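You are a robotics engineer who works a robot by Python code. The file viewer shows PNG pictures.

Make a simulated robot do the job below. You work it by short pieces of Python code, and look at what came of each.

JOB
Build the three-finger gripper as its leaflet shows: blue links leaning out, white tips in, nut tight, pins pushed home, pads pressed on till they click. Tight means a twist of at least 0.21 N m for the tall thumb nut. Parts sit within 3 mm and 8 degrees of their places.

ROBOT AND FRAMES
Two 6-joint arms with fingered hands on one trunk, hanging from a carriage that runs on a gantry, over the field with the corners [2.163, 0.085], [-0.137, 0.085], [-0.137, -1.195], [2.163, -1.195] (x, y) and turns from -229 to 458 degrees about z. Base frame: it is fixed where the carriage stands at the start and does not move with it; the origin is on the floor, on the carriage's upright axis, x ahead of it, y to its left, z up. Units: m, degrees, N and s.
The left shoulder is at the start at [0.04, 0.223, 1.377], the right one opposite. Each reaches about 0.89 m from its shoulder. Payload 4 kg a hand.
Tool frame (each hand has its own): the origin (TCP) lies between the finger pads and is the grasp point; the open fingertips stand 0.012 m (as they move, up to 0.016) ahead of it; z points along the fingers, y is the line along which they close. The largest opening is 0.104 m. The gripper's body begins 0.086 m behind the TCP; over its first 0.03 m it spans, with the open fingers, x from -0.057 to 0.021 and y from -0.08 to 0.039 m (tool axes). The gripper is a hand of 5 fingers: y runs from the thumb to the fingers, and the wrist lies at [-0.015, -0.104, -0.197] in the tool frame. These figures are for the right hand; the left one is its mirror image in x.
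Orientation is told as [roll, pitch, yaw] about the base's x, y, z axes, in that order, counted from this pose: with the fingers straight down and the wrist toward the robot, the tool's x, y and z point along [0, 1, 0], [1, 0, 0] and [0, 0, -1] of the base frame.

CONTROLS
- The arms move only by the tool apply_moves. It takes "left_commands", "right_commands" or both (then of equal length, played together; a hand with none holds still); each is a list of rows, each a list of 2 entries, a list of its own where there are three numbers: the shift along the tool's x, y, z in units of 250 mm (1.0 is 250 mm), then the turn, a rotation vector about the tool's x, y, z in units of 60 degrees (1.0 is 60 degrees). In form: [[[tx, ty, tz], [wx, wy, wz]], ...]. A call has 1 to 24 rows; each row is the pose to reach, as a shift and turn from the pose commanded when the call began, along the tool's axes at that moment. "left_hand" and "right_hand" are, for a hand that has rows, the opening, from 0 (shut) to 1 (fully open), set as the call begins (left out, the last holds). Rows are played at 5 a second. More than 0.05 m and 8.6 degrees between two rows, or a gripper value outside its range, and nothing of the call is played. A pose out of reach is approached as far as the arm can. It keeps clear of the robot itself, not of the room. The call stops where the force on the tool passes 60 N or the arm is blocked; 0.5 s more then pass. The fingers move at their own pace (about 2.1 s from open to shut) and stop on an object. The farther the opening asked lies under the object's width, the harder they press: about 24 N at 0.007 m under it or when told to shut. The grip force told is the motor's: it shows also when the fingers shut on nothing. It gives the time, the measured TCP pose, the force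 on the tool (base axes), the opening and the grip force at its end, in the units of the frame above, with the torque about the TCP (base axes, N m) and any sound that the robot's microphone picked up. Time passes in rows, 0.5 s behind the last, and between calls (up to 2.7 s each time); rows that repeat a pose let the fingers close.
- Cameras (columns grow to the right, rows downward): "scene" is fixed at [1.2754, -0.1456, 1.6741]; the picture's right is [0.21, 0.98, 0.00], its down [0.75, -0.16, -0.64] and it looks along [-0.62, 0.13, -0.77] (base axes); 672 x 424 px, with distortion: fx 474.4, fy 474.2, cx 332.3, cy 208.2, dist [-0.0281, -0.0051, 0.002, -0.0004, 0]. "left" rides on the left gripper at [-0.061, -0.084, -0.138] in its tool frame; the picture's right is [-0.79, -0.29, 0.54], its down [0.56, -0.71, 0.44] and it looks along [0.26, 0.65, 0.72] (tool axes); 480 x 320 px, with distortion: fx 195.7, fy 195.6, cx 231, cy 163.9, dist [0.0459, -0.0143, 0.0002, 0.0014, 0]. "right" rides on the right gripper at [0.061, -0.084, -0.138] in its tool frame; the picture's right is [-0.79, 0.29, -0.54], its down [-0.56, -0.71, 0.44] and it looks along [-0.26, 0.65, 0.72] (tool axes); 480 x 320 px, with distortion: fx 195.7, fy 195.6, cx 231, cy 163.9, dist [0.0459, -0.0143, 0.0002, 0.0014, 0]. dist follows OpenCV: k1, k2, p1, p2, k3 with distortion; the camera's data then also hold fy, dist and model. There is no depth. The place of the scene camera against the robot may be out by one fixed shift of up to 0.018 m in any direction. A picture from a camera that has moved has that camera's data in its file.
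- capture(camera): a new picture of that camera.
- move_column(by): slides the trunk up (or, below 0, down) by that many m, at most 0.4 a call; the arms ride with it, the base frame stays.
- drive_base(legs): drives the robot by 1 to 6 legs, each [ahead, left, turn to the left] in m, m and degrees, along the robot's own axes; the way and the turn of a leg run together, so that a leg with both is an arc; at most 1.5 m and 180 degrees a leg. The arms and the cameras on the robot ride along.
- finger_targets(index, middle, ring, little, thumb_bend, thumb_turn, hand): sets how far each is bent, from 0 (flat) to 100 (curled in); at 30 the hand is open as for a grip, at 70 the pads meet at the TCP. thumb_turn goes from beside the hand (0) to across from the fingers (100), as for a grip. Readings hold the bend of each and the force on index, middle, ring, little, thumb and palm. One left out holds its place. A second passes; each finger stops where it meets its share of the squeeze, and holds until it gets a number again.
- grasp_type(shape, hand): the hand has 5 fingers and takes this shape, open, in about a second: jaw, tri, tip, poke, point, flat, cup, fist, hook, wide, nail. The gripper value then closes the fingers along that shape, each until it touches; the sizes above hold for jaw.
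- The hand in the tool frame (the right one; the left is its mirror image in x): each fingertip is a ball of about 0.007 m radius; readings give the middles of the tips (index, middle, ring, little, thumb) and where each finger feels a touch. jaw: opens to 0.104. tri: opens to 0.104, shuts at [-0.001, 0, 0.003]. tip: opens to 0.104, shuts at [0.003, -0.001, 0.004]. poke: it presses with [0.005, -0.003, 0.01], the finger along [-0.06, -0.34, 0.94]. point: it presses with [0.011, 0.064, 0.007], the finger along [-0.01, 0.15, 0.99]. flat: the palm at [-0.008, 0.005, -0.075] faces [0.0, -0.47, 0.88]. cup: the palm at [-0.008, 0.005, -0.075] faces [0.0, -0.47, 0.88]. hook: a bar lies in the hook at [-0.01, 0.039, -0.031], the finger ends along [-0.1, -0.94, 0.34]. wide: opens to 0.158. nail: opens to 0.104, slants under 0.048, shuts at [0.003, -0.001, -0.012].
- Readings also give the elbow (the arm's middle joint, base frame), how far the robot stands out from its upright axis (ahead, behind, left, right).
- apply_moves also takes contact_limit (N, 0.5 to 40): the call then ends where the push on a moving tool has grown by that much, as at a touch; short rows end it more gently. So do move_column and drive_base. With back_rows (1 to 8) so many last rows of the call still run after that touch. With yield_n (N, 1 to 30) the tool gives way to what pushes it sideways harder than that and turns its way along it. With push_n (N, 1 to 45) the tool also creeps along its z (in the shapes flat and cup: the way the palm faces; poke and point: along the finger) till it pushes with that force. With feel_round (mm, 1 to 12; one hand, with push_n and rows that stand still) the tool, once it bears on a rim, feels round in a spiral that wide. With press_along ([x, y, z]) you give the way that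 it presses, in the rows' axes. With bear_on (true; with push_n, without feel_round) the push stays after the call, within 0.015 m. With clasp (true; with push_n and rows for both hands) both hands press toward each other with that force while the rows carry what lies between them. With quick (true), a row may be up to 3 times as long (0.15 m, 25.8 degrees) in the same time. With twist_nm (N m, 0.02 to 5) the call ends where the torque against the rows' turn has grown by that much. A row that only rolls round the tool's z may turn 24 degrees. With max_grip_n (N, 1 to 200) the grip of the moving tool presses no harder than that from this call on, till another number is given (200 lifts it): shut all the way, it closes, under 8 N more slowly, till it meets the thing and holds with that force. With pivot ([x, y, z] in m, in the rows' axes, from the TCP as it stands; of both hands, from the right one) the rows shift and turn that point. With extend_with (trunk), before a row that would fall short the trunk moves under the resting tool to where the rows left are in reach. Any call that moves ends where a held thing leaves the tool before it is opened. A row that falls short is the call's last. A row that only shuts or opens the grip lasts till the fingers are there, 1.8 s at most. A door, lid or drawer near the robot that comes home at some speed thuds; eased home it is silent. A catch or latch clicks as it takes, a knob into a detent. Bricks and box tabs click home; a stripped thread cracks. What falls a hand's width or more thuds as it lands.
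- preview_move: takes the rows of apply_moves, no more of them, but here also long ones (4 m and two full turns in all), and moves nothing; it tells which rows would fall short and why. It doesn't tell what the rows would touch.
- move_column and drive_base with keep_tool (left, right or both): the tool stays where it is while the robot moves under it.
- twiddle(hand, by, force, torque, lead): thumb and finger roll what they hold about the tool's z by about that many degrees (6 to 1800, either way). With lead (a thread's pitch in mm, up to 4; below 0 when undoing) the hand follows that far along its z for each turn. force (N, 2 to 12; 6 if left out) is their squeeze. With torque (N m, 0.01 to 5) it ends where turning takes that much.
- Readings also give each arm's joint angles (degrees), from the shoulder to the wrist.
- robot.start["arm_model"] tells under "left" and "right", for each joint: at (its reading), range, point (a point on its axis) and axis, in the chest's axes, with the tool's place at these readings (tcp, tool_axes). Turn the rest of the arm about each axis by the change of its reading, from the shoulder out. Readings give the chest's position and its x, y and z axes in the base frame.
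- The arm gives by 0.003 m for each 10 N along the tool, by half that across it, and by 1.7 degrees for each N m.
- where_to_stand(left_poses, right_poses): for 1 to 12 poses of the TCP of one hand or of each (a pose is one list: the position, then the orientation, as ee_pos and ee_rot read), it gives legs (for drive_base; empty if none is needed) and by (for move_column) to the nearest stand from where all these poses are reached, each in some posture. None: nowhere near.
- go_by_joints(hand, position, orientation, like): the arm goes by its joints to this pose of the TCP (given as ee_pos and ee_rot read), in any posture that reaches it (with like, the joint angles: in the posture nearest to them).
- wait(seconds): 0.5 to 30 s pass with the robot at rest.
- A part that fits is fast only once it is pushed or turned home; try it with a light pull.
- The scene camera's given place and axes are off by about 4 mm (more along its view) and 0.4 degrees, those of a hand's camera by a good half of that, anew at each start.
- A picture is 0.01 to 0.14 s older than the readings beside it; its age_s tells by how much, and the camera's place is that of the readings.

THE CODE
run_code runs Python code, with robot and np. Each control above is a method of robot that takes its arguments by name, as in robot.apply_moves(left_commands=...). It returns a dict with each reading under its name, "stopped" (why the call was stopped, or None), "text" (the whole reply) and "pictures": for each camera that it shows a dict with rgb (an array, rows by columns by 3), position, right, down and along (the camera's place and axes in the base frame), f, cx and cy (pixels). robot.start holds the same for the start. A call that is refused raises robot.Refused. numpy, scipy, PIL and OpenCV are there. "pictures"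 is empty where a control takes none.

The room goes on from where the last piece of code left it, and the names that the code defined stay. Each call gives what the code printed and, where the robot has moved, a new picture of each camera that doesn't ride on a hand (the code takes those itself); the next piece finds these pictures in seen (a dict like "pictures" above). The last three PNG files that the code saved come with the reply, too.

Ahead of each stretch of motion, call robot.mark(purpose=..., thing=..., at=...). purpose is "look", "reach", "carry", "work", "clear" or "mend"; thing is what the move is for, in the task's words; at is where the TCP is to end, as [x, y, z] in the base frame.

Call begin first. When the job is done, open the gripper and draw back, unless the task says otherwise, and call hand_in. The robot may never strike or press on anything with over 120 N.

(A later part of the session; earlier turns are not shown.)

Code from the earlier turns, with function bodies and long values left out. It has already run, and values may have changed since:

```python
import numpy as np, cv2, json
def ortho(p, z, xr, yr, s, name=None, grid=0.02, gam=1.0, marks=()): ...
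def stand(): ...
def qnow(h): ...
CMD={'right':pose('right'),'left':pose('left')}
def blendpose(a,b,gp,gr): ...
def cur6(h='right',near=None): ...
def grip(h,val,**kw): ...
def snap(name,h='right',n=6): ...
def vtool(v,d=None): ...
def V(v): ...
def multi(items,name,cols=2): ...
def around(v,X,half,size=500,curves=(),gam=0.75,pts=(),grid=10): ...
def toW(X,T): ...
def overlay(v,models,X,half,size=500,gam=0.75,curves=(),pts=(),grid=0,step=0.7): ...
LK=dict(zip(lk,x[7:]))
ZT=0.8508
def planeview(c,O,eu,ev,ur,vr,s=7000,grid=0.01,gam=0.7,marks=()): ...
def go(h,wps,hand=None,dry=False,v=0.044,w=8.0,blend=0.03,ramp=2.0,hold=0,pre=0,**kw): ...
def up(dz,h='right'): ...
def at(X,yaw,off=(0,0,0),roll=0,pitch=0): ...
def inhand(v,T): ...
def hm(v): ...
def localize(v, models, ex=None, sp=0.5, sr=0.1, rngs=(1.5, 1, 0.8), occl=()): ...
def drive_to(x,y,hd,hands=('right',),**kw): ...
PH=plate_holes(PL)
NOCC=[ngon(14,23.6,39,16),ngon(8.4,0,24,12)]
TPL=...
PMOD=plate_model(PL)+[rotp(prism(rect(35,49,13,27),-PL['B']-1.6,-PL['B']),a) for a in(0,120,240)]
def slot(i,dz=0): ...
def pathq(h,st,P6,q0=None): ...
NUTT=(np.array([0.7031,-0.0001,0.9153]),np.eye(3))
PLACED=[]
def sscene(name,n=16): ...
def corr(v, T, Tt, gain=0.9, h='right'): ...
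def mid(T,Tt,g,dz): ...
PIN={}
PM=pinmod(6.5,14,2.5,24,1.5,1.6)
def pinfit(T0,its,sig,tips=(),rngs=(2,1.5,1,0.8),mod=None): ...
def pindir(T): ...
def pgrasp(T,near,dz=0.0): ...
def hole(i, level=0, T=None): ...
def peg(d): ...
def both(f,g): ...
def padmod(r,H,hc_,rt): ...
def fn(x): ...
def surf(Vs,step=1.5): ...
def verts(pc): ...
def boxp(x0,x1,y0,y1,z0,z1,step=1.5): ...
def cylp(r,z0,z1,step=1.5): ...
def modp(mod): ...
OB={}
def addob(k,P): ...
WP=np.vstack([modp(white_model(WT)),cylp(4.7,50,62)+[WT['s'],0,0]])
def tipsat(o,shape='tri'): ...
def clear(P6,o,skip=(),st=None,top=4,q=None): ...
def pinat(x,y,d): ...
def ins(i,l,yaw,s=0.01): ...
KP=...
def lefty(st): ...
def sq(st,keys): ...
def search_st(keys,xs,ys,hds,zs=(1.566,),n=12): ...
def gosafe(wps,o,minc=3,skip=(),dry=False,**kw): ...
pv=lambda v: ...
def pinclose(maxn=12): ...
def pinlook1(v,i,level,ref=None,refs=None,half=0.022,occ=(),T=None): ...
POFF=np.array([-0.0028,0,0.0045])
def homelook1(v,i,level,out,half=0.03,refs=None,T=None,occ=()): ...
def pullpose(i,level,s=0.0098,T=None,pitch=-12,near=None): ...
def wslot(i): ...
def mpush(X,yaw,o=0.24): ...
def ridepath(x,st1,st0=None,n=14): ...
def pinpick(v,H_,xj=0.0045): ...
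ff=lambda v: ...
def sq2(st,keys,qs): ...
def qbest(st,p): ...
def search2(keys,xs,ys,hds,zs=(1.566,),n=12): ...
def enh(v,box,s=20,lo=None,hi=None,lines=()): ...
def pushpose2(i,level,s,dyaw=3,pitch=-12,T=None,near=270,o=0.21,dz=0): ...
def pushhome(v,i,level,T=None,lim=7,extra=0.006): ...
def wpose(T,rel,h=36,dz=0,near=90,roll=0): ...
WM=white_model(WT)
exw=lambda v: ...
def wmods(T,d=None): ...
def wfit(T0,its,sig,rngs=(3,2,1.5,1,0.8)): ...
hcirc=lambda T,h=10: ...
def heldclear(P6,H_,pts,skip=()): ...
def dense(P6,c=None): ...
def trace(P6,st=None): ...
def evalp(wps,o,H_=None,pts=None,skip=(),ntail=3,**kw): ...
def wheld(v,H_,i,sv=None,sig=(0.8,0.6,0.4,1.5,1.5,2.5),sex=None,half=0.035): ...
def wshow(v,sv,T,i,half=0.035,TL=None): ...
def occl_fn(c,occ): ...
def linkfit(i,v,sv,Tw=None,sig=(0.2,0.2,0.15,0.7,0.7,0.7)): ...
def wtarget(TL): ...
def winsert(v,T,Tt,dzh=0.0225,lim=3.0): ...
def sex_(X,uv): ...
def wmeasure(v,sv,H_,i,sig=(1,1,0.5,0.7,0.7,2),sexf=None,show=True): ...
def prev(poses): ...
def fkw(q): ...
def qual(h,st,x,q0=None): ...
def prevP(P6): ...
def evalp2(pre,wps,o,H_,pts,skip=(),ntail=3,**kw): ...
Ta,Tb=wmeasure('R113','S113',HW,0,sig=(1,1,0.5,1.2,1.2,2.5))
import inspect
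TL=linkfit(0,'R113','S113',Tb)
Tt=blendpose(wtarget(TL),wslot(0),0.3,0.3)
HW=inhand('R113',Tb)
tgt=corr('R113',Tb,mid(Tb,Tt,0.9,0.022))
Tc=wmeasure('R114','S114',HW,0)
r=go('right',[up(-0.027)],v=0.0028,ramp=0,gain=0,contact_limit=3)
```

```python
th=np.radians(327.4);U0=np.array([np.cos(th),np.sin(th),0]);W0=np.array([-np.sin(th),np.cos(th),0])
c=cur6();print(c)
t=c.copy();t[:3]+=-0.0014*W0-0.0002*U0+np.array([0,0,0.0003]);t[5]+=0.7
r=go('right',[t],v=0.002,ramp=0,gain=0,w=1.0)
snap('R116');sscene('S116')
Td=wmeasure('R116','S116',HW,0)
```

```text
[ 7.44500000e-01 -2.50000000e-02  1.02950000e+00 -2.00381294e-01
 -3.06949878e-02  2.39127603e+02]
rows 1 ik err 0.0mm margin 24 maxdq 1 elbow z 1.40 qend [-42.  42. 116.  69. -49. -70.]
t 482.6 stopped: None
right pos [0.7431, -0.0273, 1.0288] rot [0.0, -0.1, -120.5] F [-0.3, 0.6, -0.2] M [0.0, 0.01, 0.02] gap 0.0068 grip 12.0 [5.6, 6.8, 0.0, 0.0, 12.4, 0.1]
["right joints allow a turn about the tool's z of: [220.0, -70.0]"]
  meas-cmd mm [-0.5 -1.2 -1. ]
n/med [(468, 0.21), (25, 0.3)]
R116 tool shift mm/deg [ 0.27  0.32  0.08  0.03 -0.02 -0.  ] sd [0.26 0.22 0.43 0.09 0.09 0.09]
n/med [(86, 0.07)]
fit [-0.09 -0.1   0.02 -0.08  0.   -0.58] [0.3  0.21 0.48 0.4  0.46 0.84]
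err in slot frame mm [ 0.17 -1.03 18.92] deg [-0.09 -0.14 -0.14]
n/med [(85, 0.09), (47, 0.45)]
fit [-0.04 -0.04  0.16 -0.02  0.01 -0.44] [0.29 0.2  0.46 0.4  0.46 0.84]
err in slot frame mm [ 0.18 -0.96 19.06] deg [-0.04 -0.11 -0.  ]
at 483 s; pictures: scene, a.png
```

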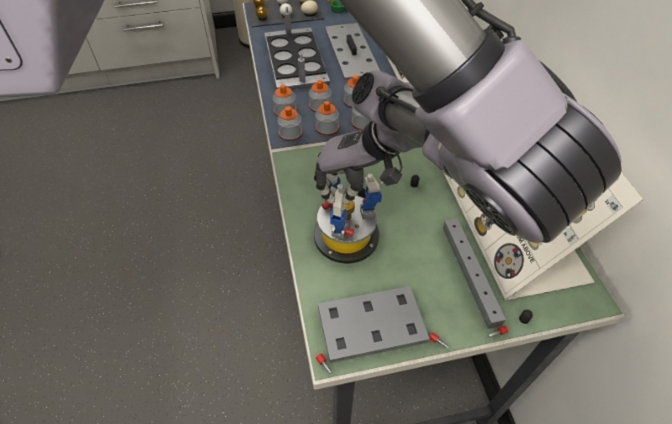

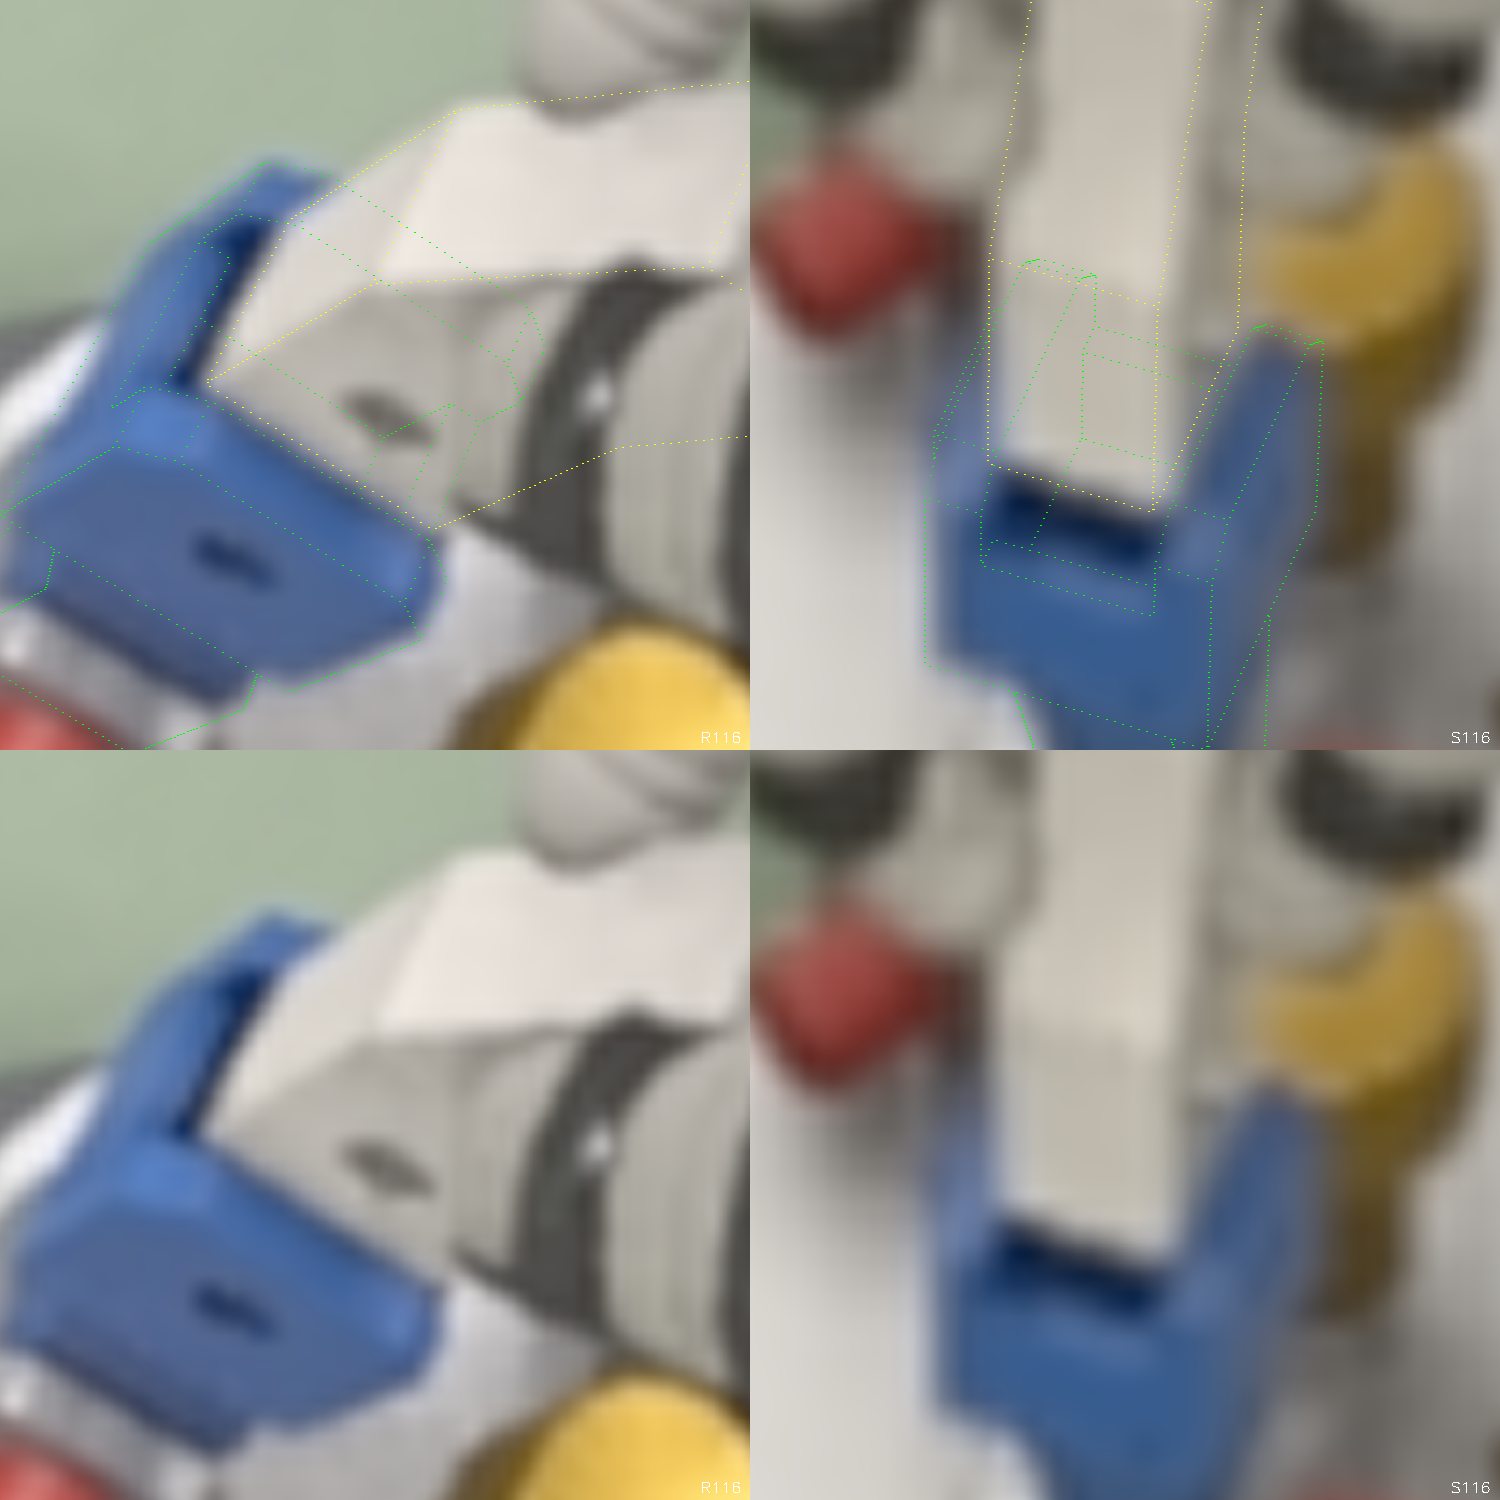

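```python
t=up(-0.024);t[:3]+=-0.0003*W0
print(cur6(),t)
r=go('right',[t],v=0.0025,ramp=0,gain=0,contact_limit=3)
snap('R117');sscene('S117')
Td=wmeasure('R117','S117',HW,0)
```

```text
[ 7.43577230e-01 -2.60716792e-02  1.02980000e+00 -2.00381294e-01
 -3.06949878e-02  2.39827603e+02] [ 7.43415599e-01 -2.63244149e-02  1.00580000e+00 -2.00381294e-01
 -3.06949878e-02  2.39827603e+02]
rows 10 ik err 0.0mm margin 24 maxdq 1 elbow z 1.38 qend [-39.  37. 111.  69. -52. -75.]
t 485.3 stopped: stopped in row 10 (right hand): the force on the tool changed by as much as was asked; the commanded pose now lies on the row's line, as far along as the tool got
right pos [0.7437, -0.0282, 1.0078] rot [-0.1, -0.1, -120.5] F [-0.5, 0.1, 0.6] M [-0.03, 0.0, 0.01] gap 0.0068 grip 11.9 [5.6, 7.1, 0.0, 0.0, 12.7, 0.0]
["right joints allow a turn about the tool's z of: [220.0, -80.0]", "stopped in row 10 (right hand): the force on the tool changed by as much as was asked; the commanded pose now lies on the row's line, as far along as the tool got"]
n/med [(473, 0.3), (21, 0.21)]
R117 tool shift mm/deg [-0.09 -0.01  0.15  0.01  0.01  0.01] sd [0.24 0.19 0.41 0.09 0.1  0.09]
n/med [(67, 0.17)]
fit [-0.14 -0.16 -0.   -0.14  0.13 -1.14] [0.4  0.33 0.48 0.55 0.57 1.27]
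err in slot frame mm [ 0.54 -1.75 -2.55] deg [-0.23 -0.   -0.7 ]
n/med [(71, 0.21), (45, 0.46)]
fit [-0.31 -0.47 -0.09 -0.23  0.14  0.03] [0.36 0.27 0.46 0.54 0.57 1.14]
err in slot frame mm [ 0.55 -2.1  -2.64] deg [-0.31 -0.05  0.47]
at 485 s; pictures: scene, a.png
```

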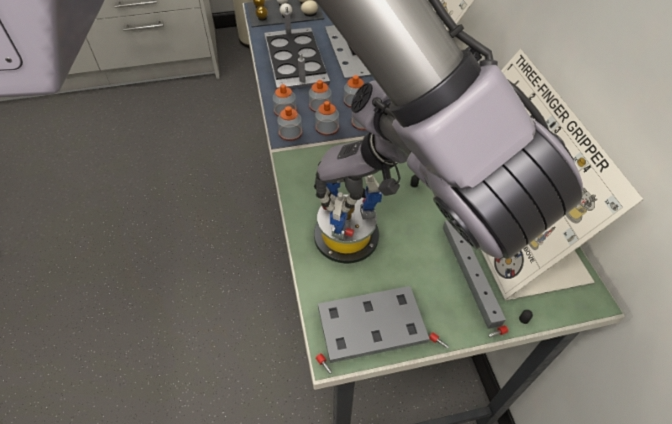

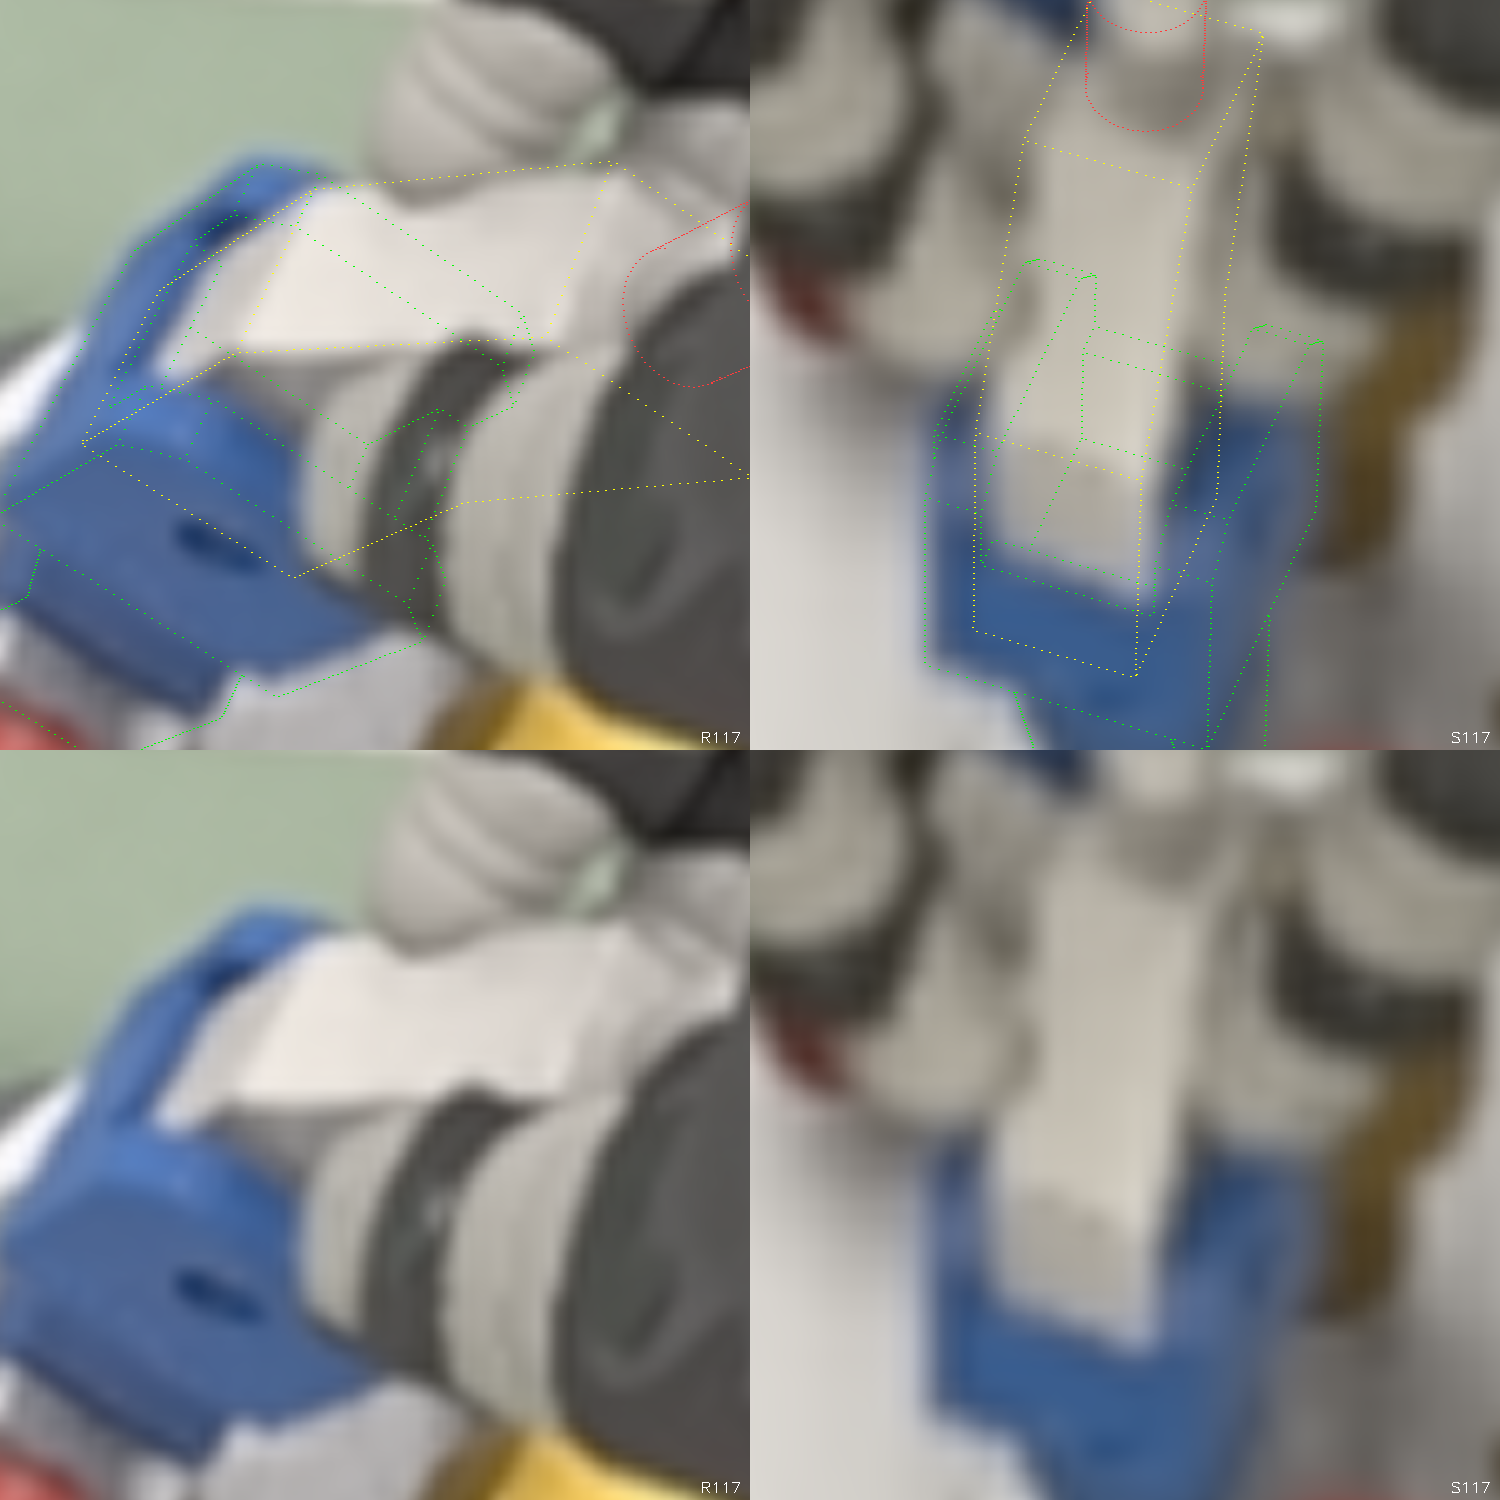

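```python
c=cur6()
robot.mark(purpose='clear',thing='white tip',at=[float(c[0]),float(c[1]),float(c[2]+0.046)])
r=grip('right',0.28)
addob('wslot0',toW(WP,wslot(0)));PLACED.append((WM,wslot(0)))
snap('R118')
r=go('right',[up(0.046)],v=0.02,ramp=1,contact_limit=4)
snap('R119');sscene('S119')
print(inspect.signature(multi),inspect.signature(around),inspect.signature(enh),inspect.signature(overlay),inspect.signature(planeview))
import PIL.Image
im=V('R119')['rgb'] if isinstance(V('R119'),dict) else None
PIL.Image.fromarray(np.uint8(im)).resize((1440,960),PIL.Image.LANCZOS).save('a.png')
```

```text
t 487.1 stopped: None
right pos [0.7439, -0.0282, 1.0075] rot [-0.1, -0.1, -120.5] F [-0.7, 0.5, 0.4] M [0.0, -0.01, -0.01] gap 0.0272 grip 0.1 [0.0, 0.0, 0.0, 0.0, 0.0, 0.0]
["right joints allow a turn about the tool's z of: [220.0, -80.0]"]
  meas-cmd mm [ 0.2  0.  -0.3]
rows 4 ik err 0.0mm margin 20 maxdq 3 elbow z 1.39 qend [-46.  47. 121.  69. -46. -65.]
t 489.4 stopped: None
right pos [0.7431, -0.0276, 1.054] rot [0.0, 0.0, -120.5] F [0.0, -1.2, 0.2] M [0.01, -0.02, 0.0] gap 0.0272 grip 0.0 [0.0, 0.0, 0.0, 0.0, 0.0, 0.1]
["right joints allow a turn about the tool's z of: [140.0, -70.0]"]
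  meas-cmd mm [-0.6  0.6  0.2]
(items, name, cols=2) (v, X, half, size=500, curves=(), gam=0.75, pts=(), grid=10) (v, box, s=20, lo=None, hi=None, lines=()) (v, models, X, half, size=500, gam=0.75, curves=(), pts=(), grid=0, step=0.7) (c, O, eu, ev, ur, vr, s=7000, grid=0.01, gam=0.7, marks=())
at 489 s; pictures: scene, a.png
```

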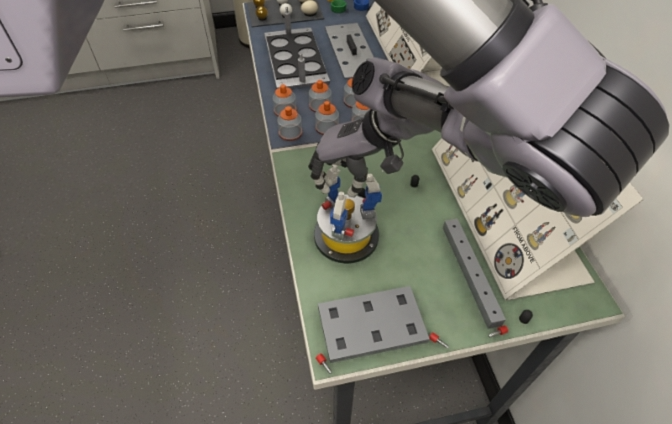

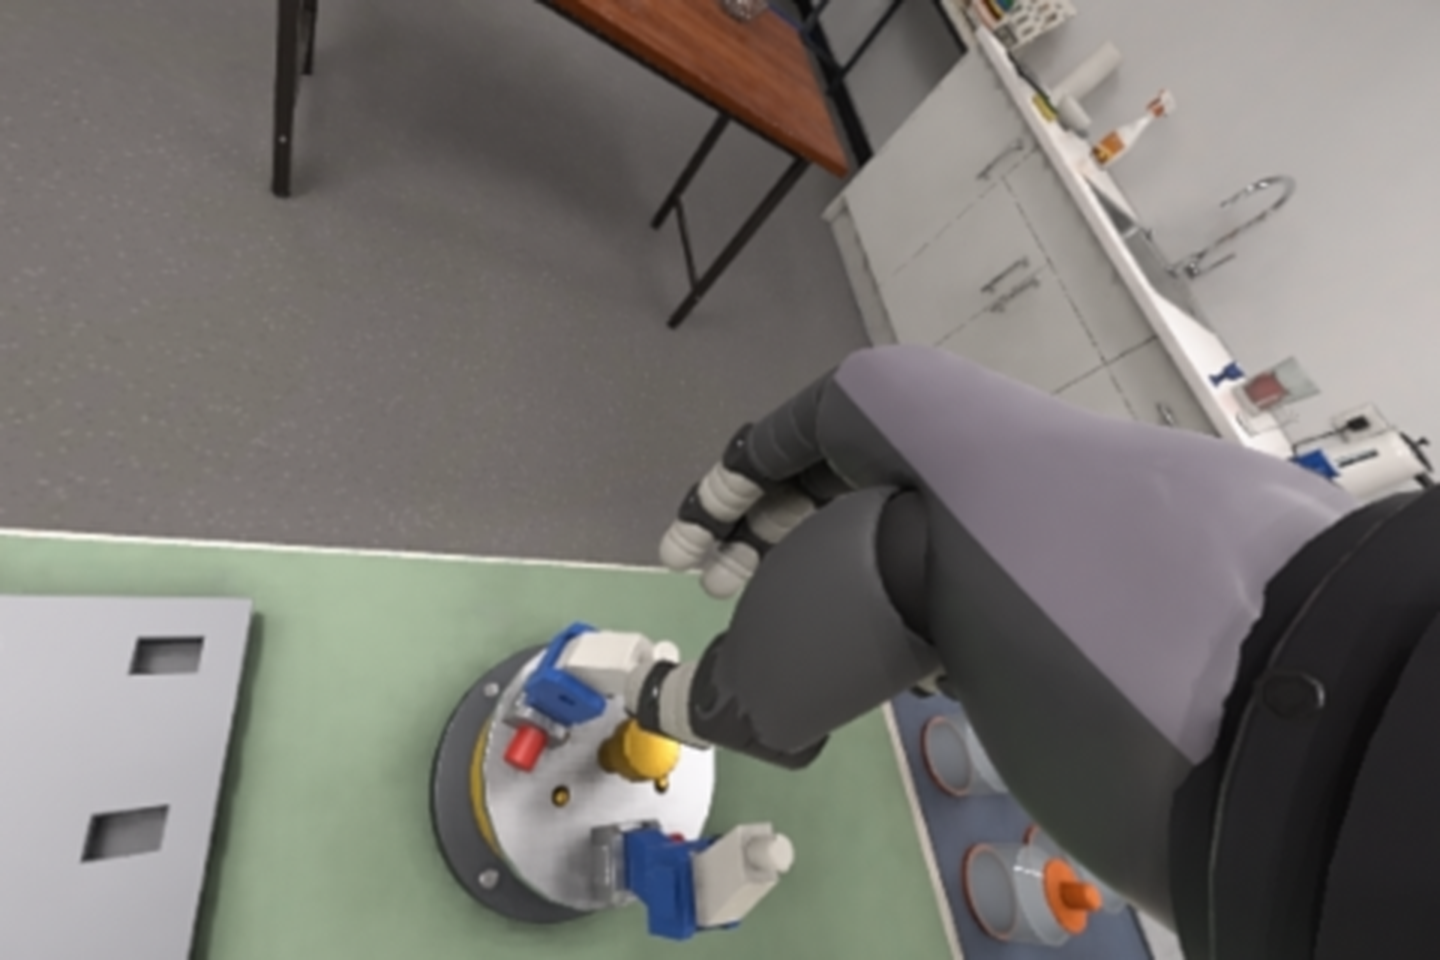

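```python
print(KP); print(list(OB.keys())); print(POFF); print(PIN if 'PIN' in globals() else None)
print(hole(0,1),hole(0,0))
```

```text
{'A1': array([0.72 , 0.187, 0.863, 0.   , 0.   , 0.   ]), 'A2': array([  0.775,   0.152,   0.862,   0.   ,   0.   , 110.   ]), 's0L': array([ 7.65037984e-01,  1.89963321e-02,  9.32304743e-01,  0.00000000e+00,
       -1.20000000e+01,  1.47400000e+02]), 's0U': array([ 7.71903854e-01,  1.44878772e-02,  9.84704743e-01,  0.00000000e+00,
       -1.20000000e+01,  1.47400000e+02]), 's1L': array([ 6.54824001e-01,  4.37936681e-02,  9.32304743e-01,  0.00000000e+00,
       -1.20000000e+01,  2.67400000e+02]), 's1U': array([ 6.55295502e-01,  5.19939137e-02,  9.84704743e-01,  0.00000000e+00,
       -1.20000000e+01,  2.67400000e+02]), 's2U': array([  0.6811185 ,  -0.0677449 ,   0.98470474,   0.        ,
       -12.        ,  27.4       ]), 'p5': array([  0.838,   0.175,   0.862,   0.   ,   0.   , 165.   ]), 'p3': array([  0.975,   0.113,   0.862,   0.   ,   0.   , -52.   ]), 'p2': array([  0.975,  -0.096,   0.862,   0.   ,   0.   , -75.   ]), 'p4': array([  0.975,   0.23 ,   0.862,   0.   ,   0.   , 185.   ]), 'pad2': array([  0.958,   0.282,   0.868,   0.   ,   0.   , 100.   ]), 'p5b': array([  0.89 ,   0.172,   0.862,   0.   ,   0.   , 170.   ]), 'w0': array([ 9.31634854e-01, -6.45503190e-02,  8.95400000e-01,  0.00000000e+00,
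        0.00000000e+00,  9.00000000e+01]), 'w2': array([9.31634854e-01, 6.60226711e-02, 8.95400000e-01, 0.00000000e+00,
       0.00000000e+00, 9.00000000e+01]), 'w1r': array([ 9.34634854e-01,  5.48539276e-05,  8.95400000e-01,  0.00000000e+00,
        0.00000000e+00, -9.00000000e+01]), 'i0': array([ 7.39848889e-01, -2.37700443e-02,  1.04230474e+00,  0.00000000e+00,
        0.00000000e+00,  5.74067788e+01]), 'i1': array([7.04455317e-01, 4.33624599e-02, 1.04230474e+00, 0.00000000e+00,
       0.00000000e+00, 1.77406779e+02]), 'i2': array([ 6.64013649e-01, -2.08555248e-02,  1.04230474e+00,  0.00000000e+00,
        0.00000000e+00, -6.25932212e+01]), 'i2r': array([ 6.61074183e-01, -2.17037827e-02,  1.04230474e+00,  0.00000000e+00,
        0.00000000e+00,  1.17406779e+02]), 's1La': array([ 6.54824001e-01,  4.37936681e-02,  9.32304743e-01,  0.00000000e+00,
       -1.20000000e+01,  2.55000000e+02]), 's1Lb': array([ 6.54824001e-01,  4.37936681e-02,  9.32304743e-01,  0.00000000e+00,
       -1.20000000e+01,  2.78000000e+02]), 's1Ux': array([ 6.55295502e-01,  5.19939137e-02,  9.84704743e-01,  0.00000000e+00,
       -1.20000000e+01,  2.80000000e+02]), 'i2u': array([ 6.62968045e-01, -2.27493866e-02,  1.04230474e+00,  0.00000000e+00,
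        0.00000000e+00,  2.07406779e+02]), 'w1u': array([0.93343485, 0.00185485, 0.8954    , 0.        , 0.        ,
       0.        ])}
['rack', 'tray', 'base', 'nut', 'link0', 'link1', 'link2', 'pad0', 'pad1', 'pad2', 'leaflet', 'pinL0', 'pinL2', 'pinL1', 'wslot2', 'wslot1', 'wslot0']
[-0.0028  0.      0.0045]
{'p1': [np.float64(676.5621149192174), np.float64(-111.68506274034391), np.float64(858.2018344340063), np.float64(134.940570110844), np.float64(4.849525955205504)], 'p2': [np.float64(963.5524017646154), np.float64(-101.2642348656564), 857.8, np.float64(23.87591449901211), 0], 'p3': [np.float64(964.3521767480595), np.float64(104.97028882456765), np.float64(857.4701088988447), np.float64(38.41203181410592), np.float64(7.390021281092953)], 'p4': [np.float64(973.8479669367723), np.float64(221.84380044902102), 857.8, np.float64(-79.99598486419781), 0], 'p5': [np.float64(839.1280077933392), np.float64(190.4744438423597), np.float64(857.0708571236636), np.float64(-113.65643876298014), np.float64(-4.354892193648794)], 'p6': [np.float64(755.8025208218392), np.float64(188.59566541287708), np.float64(857.4703193544585), np.float64(-174.20848066741695), np.float64(1.0991305477642623)]}
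(array([ 0.75164982, -0.01719073,  0.97970474]), array([-0.53867111, -0.84251613, -0.        ])) (array([ 0.74478395, -0.01268227,  0.92730474]), array([-0.53867111, -0.84251613, -0.        ]))
at 489 s; pictures: none, as the robot has not moved
```

```python
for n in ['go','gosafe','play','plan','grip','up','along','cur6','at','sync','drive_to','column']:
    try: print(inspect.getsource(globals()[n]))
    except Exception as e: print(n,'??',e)
im=ortho(V('S119'),ZT+0.007,(0.90,1.02),(-0.15,0.32),3000,name='a.png')
```

```text
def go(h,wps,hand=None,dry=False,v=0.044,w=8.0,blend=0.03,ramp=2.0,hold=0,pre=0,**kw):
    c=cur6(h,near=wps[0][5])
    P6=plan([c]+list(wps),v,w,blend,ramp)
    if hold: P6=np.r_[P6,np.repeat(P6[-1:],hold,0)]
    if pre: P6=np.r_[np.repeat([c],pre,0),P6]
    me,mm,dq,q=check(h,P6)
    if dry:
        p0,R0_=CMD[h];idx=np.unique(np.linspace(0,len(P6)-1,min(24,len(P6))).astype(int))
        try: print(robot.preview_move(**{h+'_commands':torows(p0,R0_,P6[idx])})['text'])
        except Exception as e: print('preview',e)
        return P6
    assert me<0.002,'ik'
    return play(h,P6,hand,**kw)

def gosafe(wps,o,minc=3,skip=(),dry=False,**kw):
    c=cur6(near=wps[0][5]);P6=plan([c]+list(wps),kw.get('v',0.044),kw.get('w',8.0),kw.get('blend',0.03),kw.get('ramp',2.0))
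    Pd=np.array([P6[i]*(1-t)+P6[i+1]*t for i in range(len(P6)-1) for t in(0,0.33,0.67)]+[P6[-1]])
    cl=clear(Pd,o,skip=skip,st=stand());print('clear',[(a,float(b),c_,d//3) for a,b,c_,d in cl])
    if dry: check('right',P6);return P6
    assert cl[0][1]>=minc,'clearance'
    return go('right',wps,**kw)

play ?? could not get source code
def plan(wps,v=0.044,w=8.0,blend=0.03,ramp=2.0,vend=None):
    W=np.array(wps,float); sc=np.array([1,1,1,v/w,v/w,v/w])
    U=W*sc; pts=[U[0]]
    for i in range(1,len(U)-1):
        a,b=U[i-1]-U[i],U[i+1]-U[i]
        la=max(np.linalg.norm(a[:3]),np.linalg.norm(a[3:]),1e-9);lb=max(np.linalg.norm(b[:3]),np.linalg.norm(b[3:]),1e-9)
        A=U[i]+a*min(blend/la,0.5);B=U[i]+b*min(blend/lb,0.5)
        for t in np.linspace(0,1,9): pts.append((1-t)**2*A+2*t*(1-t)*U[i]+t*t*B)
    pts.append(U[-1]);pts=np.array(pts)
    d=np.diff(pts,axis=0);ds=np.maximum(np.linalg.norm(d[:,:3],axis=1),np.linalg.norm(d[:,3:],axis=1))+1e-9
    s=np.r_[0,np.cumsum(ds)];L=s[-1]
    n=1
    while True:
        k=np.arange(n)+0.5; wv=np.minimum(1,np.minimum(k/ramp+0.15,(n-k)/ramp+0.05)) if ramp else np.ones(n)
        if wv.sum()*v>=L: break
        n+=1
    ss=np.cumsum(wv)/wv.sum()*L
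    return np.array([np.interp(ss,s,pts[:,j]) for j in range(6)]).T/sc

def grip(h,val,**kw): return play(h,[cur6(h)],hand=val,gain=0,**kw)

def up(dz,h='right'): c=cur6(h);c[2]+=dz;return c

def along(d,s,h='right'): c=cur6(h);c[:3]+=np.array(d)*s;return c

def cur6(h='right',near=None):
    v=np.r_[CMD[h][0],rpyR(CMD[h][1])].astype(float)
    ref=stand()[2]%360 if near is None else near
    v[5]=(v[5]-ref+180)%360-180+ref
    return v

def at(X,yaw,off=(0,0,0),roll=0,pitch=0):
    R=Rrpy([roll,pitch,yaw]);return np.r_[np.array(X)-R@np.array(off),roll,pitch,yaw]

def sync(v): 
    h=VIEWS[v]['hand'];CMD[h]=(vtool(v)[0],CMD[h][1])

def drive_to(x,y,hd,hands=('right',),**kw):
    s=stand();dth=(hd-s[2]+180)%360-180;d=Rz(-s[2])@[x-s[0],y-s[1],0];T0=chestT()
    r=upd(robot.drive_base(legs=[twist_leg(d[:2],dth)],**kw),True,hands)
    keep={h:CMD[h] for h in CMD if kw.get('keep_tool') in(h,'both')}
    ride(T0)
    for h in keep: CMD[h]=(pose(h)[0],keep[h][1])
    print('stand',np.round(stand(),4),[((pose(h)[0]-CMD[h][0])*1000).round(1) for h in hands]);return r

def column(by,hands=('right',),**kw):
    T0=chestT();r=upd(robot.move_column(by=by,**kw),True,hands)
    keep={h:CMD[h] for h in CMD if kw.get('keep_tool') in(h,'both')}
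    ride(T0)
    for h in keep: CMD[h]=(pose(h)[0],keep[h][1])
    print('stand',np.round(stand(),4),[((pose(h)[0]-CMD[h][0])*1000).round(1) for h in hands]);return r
at 489 s; pictures: a.png
```

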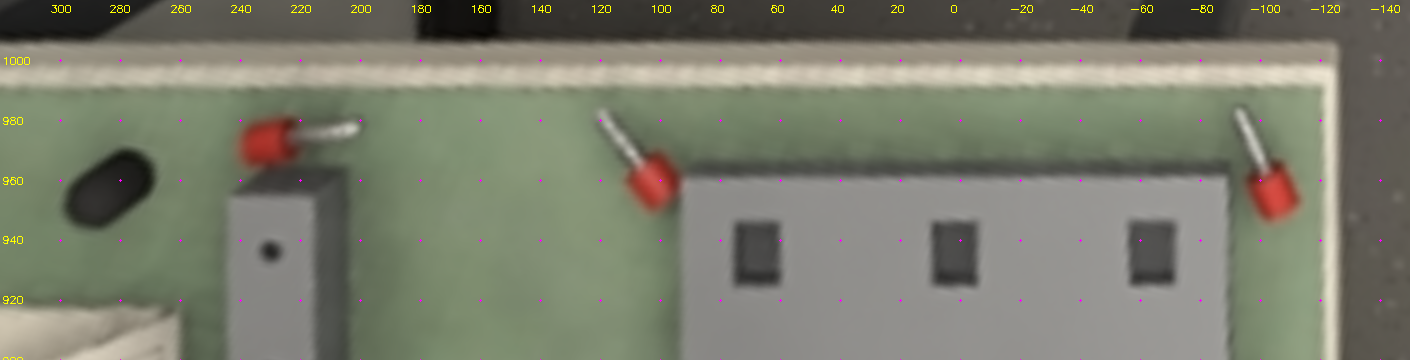

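```python
localize('R119',[(PMOD,TPL),(PH,TPL)],occl=[(NOCC,NUTT)]+PLACED)
def faceview(v,i,T=None,s=12000):
    T=slot(i) if T is None else T
    O=toW(np.array([[LK['s'],12.2,62.4]]),T)[0]
    return planeview(V(v),O,-T[1][:,0],-T[1][:,2],(-0.018,0.018),(-0.016,0.020),s=s,grid=0.005,marks=[O])
ims=[faceview(v,0) for v in ['R113','R114','R116','R117','R119','S119']]
multi(ims,'a.png',3)
```

```text
n/med [(458, 0.19), (31, 0.33)]
R119 tool shift mm/deg [ 0.21 -0.05  0.01  0.   -0.02  0.01] sd [0.28 0.25 0.43 0.09 0.09 0.09]
at 489 s; pictures: a.png
```

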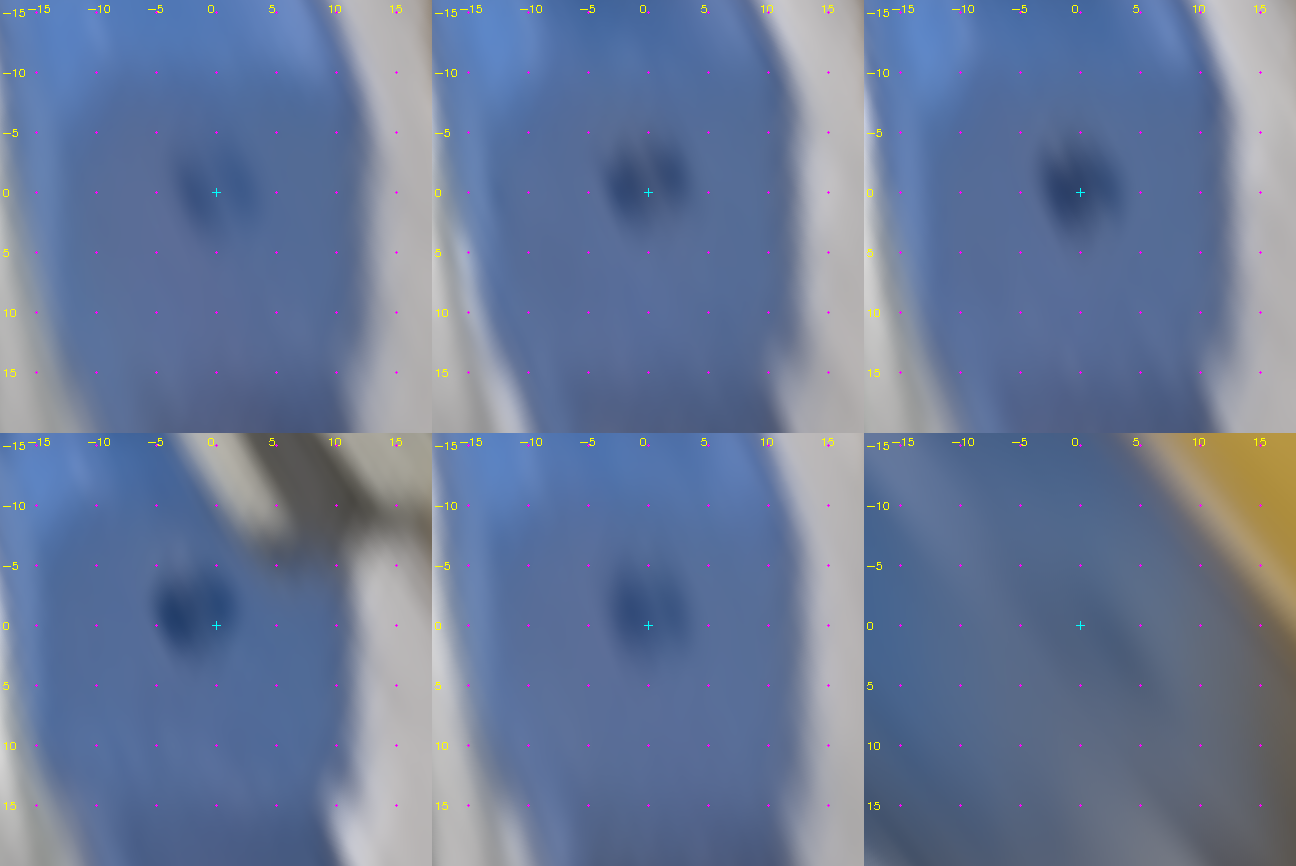

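```python
def dv(a): return np.array([np.cos(np.radians(a)),np.sin(np.radians(a)),0.])
def e2e(J,d,z=ZT+0.0075,yaw=None):
    # end-to-end pinch: thumb on the head's back, shaft tip between index and middle
    C=np.r_[J[0],J[1],z]+dv(d)*0.003
    return at(C,d if yaw is None else yaw,(-0.0013,0,0.004))
J2=np.array([0.9636,-0.1013]);J3=np.array([0.9644,0.105]);J4=np.array([0.9738,0.2218])
KP['p4e']=e2e(J4,280);KP['p2e']=e2e(J2,24)
KP['p3a']=mpush(np.r_[0.9797,0.1018,ZT+0.0075],308.4)
KP['p3g']=pgrasp(pinat(947,127,38.4),308)
KP['s0Ux']=ins(0,1,162);KP['s2Ux']=ins(2,1,42)
for ps in (250,280,310):
    KP[f'p4s{ps}']=e2e((0.935,0.155),ps);KP[f'p4g{ps}']=pgrasp(pinat(935,155,ps),ps-90)
import time;t0=time.time()
print('A p4->s1U');search2(['p4e','s1Ux','p4s280','p4g280'],np.arange(0.8,1.21,0.05),np.arange(-0.4,0.06,0.05),range(140,221,10),zs=(1.566,1.61),n=10)
print(time.time()-t0)
```

```text
A p4->s1U
(12, [0.8, -0.1, 170.0, 1.61], [23, 14, 22, 12])
(12, [1.0, -0.2, 160.0, 1.61], [22, 12, 28, 12])
(12, [1.1, -0.15, 170.0, 1.566], [32, 15, 29, 12])
(11, [0.8, -0.15, 170.0, 1.61], [18, 17, 24, 11])
(11, [0.85, -0.2, 170.0, 1.61], [18, 16, 30, 11])
(11, [0.95, -0.25, 160.0, 1.61], [13, 11, 25, 12])
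(10, [0.8, -0.2, 170.0, 1.61], [10, 19, 25, 10])
(10, [0.85, -0.3, 170.0, 1.566], [10, 16, 27, 11])
(10, [0.95, -0.2, 160.0, 1.61], [24, 11, 31, 10])
(10, [1.1, -0.2, 170.0, 1.566], [31, 10, 30, 12])
58.441490173339844
at 489 s; pictures: none, as the robot has not moved
```

```python
keys=['p3a','p3g','s1Ux','p4e','p4s250','p4g250','p4s280','p4g280','p4g310','s0Ux','p2e','s2Ux']
print(keys)
for st in [stand(),(0.85,-0.3,170,1.566),(0.85,-0.2,170,1.61),(0.85,-0.25,172,1.59),(0.95,-0.25,175,1.59),(0.9,-0.2,180,1.6),(0.95,-0.2,160,1.61),(0.55,-0.2,90,1.566),(0.65,-0.2,90,1.566),(0.45,-0.3,90,1.566),(0.55,-0.3,80,1.566),(0.55,-0.2,90,1.61)]:
    print(np.round(st,2),round(lefty(st),2),[qbest(st,KP[k]) for k in keys])
```

```text
['p3a', 'p3g', 's1Ux', 'p4e', 'p4s250', 'p4g250', 'p4s280', 'p4g280', 'p4g310', 's0Ux', 'p2e', 's2Ux']
[  0.88  -0.38 171.88   1.61] -0.53 [-24, -15, 15, -105, -43, -17, -31, -9, -33, -68, 4, -9]
[  0.85  -0.3  170.     1.57] -0.43 [15, 17, 16, 10, 27, -31, 27, 11, 23, -40, -18, -52]
[  0.85  -0.2  170.     1.61] -0.33 [16, 18, 16, 18, 27, -33, 30, 11, 22, -9, -46, -144]
[  0.85  -0.25 172.     1.59] -0.4 [16, 18, 19, 13, 25, -32, 28, 11, 22, -34, -25, -90]
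[  0.95  -0.25 175.     1.59] -0.43 [22, 23, 16, 23, 31, -21, 34, 1, 20, -5, -9, -37]
[  0.9  -0.2 180.    1.6] -0.44 [23, 25, 25, 22, 22, -28, 26, 3, 16, -53, -66, -84]
[  0.95  -0.2  160.     1.61] -0.21 [15, 15, 11, 24, 34, -9, 31, 10, 31, -27, -60, -172]
[ 0.55 -0.2  90.    1.57] 0.44 [10, 12, -76, -57, -23, 18, -8, -5, -23, 29, 21, -64]
[ 0.65 -0.2  90.    1.57] 0.44 [13, 7, -149, -41, -6, 29, -15, 19, 5, 18, 12, -154]
[ 0.45 -0.3  90.    1.57] 0.34 [-65, -55, -63, -152, -121, -95, -97, -124, -122, 48, 21, -22]
[ 0.55 -0.3  80.    1.57] 0.37 [-64, -61, -82, -149, -106, -57, -98, -90, -107, 31, 25, -102]
[ 0.55 -0.2  90.    1.61] 0.44 [-11, -18, -59, -89, -55, -19, -41, -46, -59, 36, 16, -30]
at 489 s; pictures: none, as the robot has not moved
```

```python
KP['p4s']=e2e((0.915,0.155),315);KP['p4g']=pgrasp(pinat(915,155,315),225)
keys=['p4e','p4s','p4g','s1Ux','p3a','p3g']
for st in [(0.9,-0.2,176,1.61),(0.9,-0.17,176,1.61),(0.88,-0.17,178,1.61),(0.92,-0.19,178,1.61),(0.95,-0.19,180,1.61),(0.9,-0.17,182,1.61)]:
    print(st,[qbest(st,KP[k]) for k in keys])
print('p4e closed',clear(KP['p4e'],0.314),'open',clear(KP['p4e'],0.44))
c=cur6(near=240);st1=(0.9,-0.18,178,1.61)
RP=ridepath(c,st1);print(RP[-1].round(3),clear(RP,0.28))
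```

```text
(0.9, -0.2, 176, 1.61) [22, 17, 20, 21, 21, 22]
(0.9, -0.17, 176, 1.61) [26, 19, 18, 20, 22, 24]
(0.88, -0.17, 178, 1.61) [23, 19, 17, 23, 22, 23]
(0.92, -0.19, 178, 1.61) [25, 20, 18, 22, 23, 24]
(0.95, -0.19, 180, 1.61) [27, 21, 17, 23, 25, 26]
(0.9, -0.17, 182, 1.61) [23, 22, 15, 27, 24, 26]
p4e closed [('rack', np.float64(5.0), 'thumb', 0), ('table', np.float64(5.7), 'middle', 0), ('pad2', np.float64(12.4), 'thumb', 0), ('leaflet', np.float64(16.2), 'wrist', 0)] open [('table', np.float64(5.9), 'middle', 0), ('pad2', np.float64(8.5), 'thumb', 0), ('rack', np.float64(9.4), 'thumb', 0), ('leaflet', np.float64(16.2), 'wrist', 0)]
[ 7.25000e-01  1.54000e-01  1.05400e+00 -2.00000e-01 -3.10000e-02
  2.45945e+02] [('wslot0', np.float64(11.1), 'index', 2), ('wslot1', np.float64(13.4), 'middle', 6), ('wslot2', np.float64(47.7), 'middle', 2), ('link0', np.float64(53.0), 'index', 1)]
at 489 s; pictures: none, as the robot has not moved
```

```python
hov=KP['p4e'].copy();hov[2]+=0.022
robot.mark(purpose='reach',thing='pin',at=[float(x) for x in hov[:3]])
r=drive_to(0.91,-0.19,178)
w1=hov.copy();w1[2]+=0.07;w1[0]-=0.02;w1[1]-=0.015
P6=gosafe([w1,hov],0.44,dry=True)
print(pathq('right',stand(),P6,qnow('right')));ok=prevP(P6)
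```

```text
t 491.1 stopped: None
right pos [0.7354, 0.1436, 1.0531] rot [0.1, -0.1, -114.2] F [0.5, -0.1, 0.6] M [-0.01, 0.0, 0.0] gap 0.0272 grip 0.0 [0.0, 0.1, 0.0, 0.0, 0.0, 0.0]
stand [  0.9086  -0.1908 178.063    1.6097] [array([ 1.9,  0.2, -0.1])]
clear [('rack', 10.8, 'thumb', 8), ('pad2', 17.7, 'thumb', 8), ('leaflet', 23.5, 'arm', 8), ('table', 27.9, 'middle', 8)]
rows 9 ik err 0.1mm margin 12 maxdq 12 elbow z 1.37 qend [ -40.   32.   72.   81.  -61. -144.]
(12, 12)
preview: every row is in reach
at 491 s; pictures: scene
```

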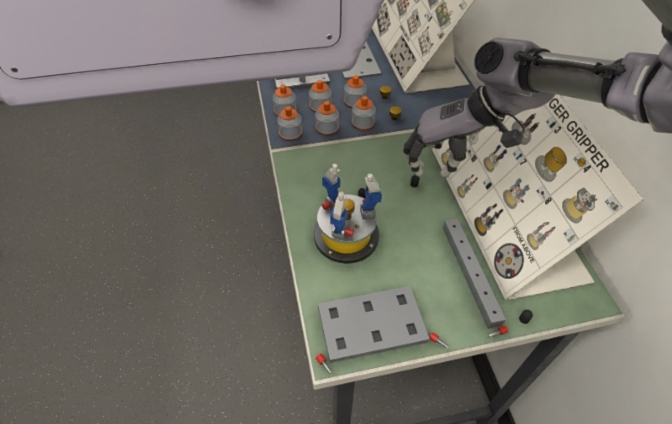

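```python
print(clear(KP['p4e'],0.44,st=stand(),q=np.array([-40,32,72,81,-61,-144.])))
r=gosafe([w1,hov],0.44,hand=0.44)
snap('R120');sscene('S120')
T4=pinat(973.0,221,-80)
T4=pinfit(T4,[('R120',1,hm('R120'))],(2,2,.1,.3,.3,4),mod=PM)
print(T4[0]*1e3,pindir(T4))
multi([overlay('R120',[(PM,T4)],T4[0],0.04,750),around('R120',T4[0],0.08,750,grid=0),overlay('S120',[(PM,T4)],T4[0],0.05,750)],'a.png',2)
```

```text
[('table', np.float64(5.9), 'middle', 0), ('pad2', np.float64(8.5), 'thumb', 0), ('rack', np.float64(9.4), 'thumb', 0), ('leaflet', np.float64(13.1), 'arm', 0)]
clear [('rack', 10.8, 'thumb', 8), ('pad2', 17.7, 'thumb', 8), ('leaflet', 23.5, 'arm', 8), ('table', 27.9, 'middle', 8)]
rows 9 ik err 0.1mm margin 12 maxdq 12 elbow z 1.37 qend [ -40.   32.   72.   81.  -61. -144.]
t 493.3 stopped: None
right pos [0.9776, 0.2186, 0.8849] rot [0.1, -0.2, -80.1] F [-0.2, -0.1, 0.2] M [-0.01, -0.02, -0.04] gap 0.0421 grip 0.0 [0.1, 0.0, 0.0, 0.0, 0.0, 0.0]
["right joints allow a turn about the tool's z of: [90.0, -60.0]"]
  meas-cmd mm [ 2.  -0.5  0.6]
n/med [(58, 0.19)]
fit [-0.32  1.95 -0.    0.01  0.    1.32] [0.16 0.25 0.1  0.3  0.3  0.77]
[972.67904224 222.94893867 857.29643651] (np.float64(-78.67805569277313), np.float64(-0.013959978114026415))
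at 493 s; pictures: scene, a.png
```

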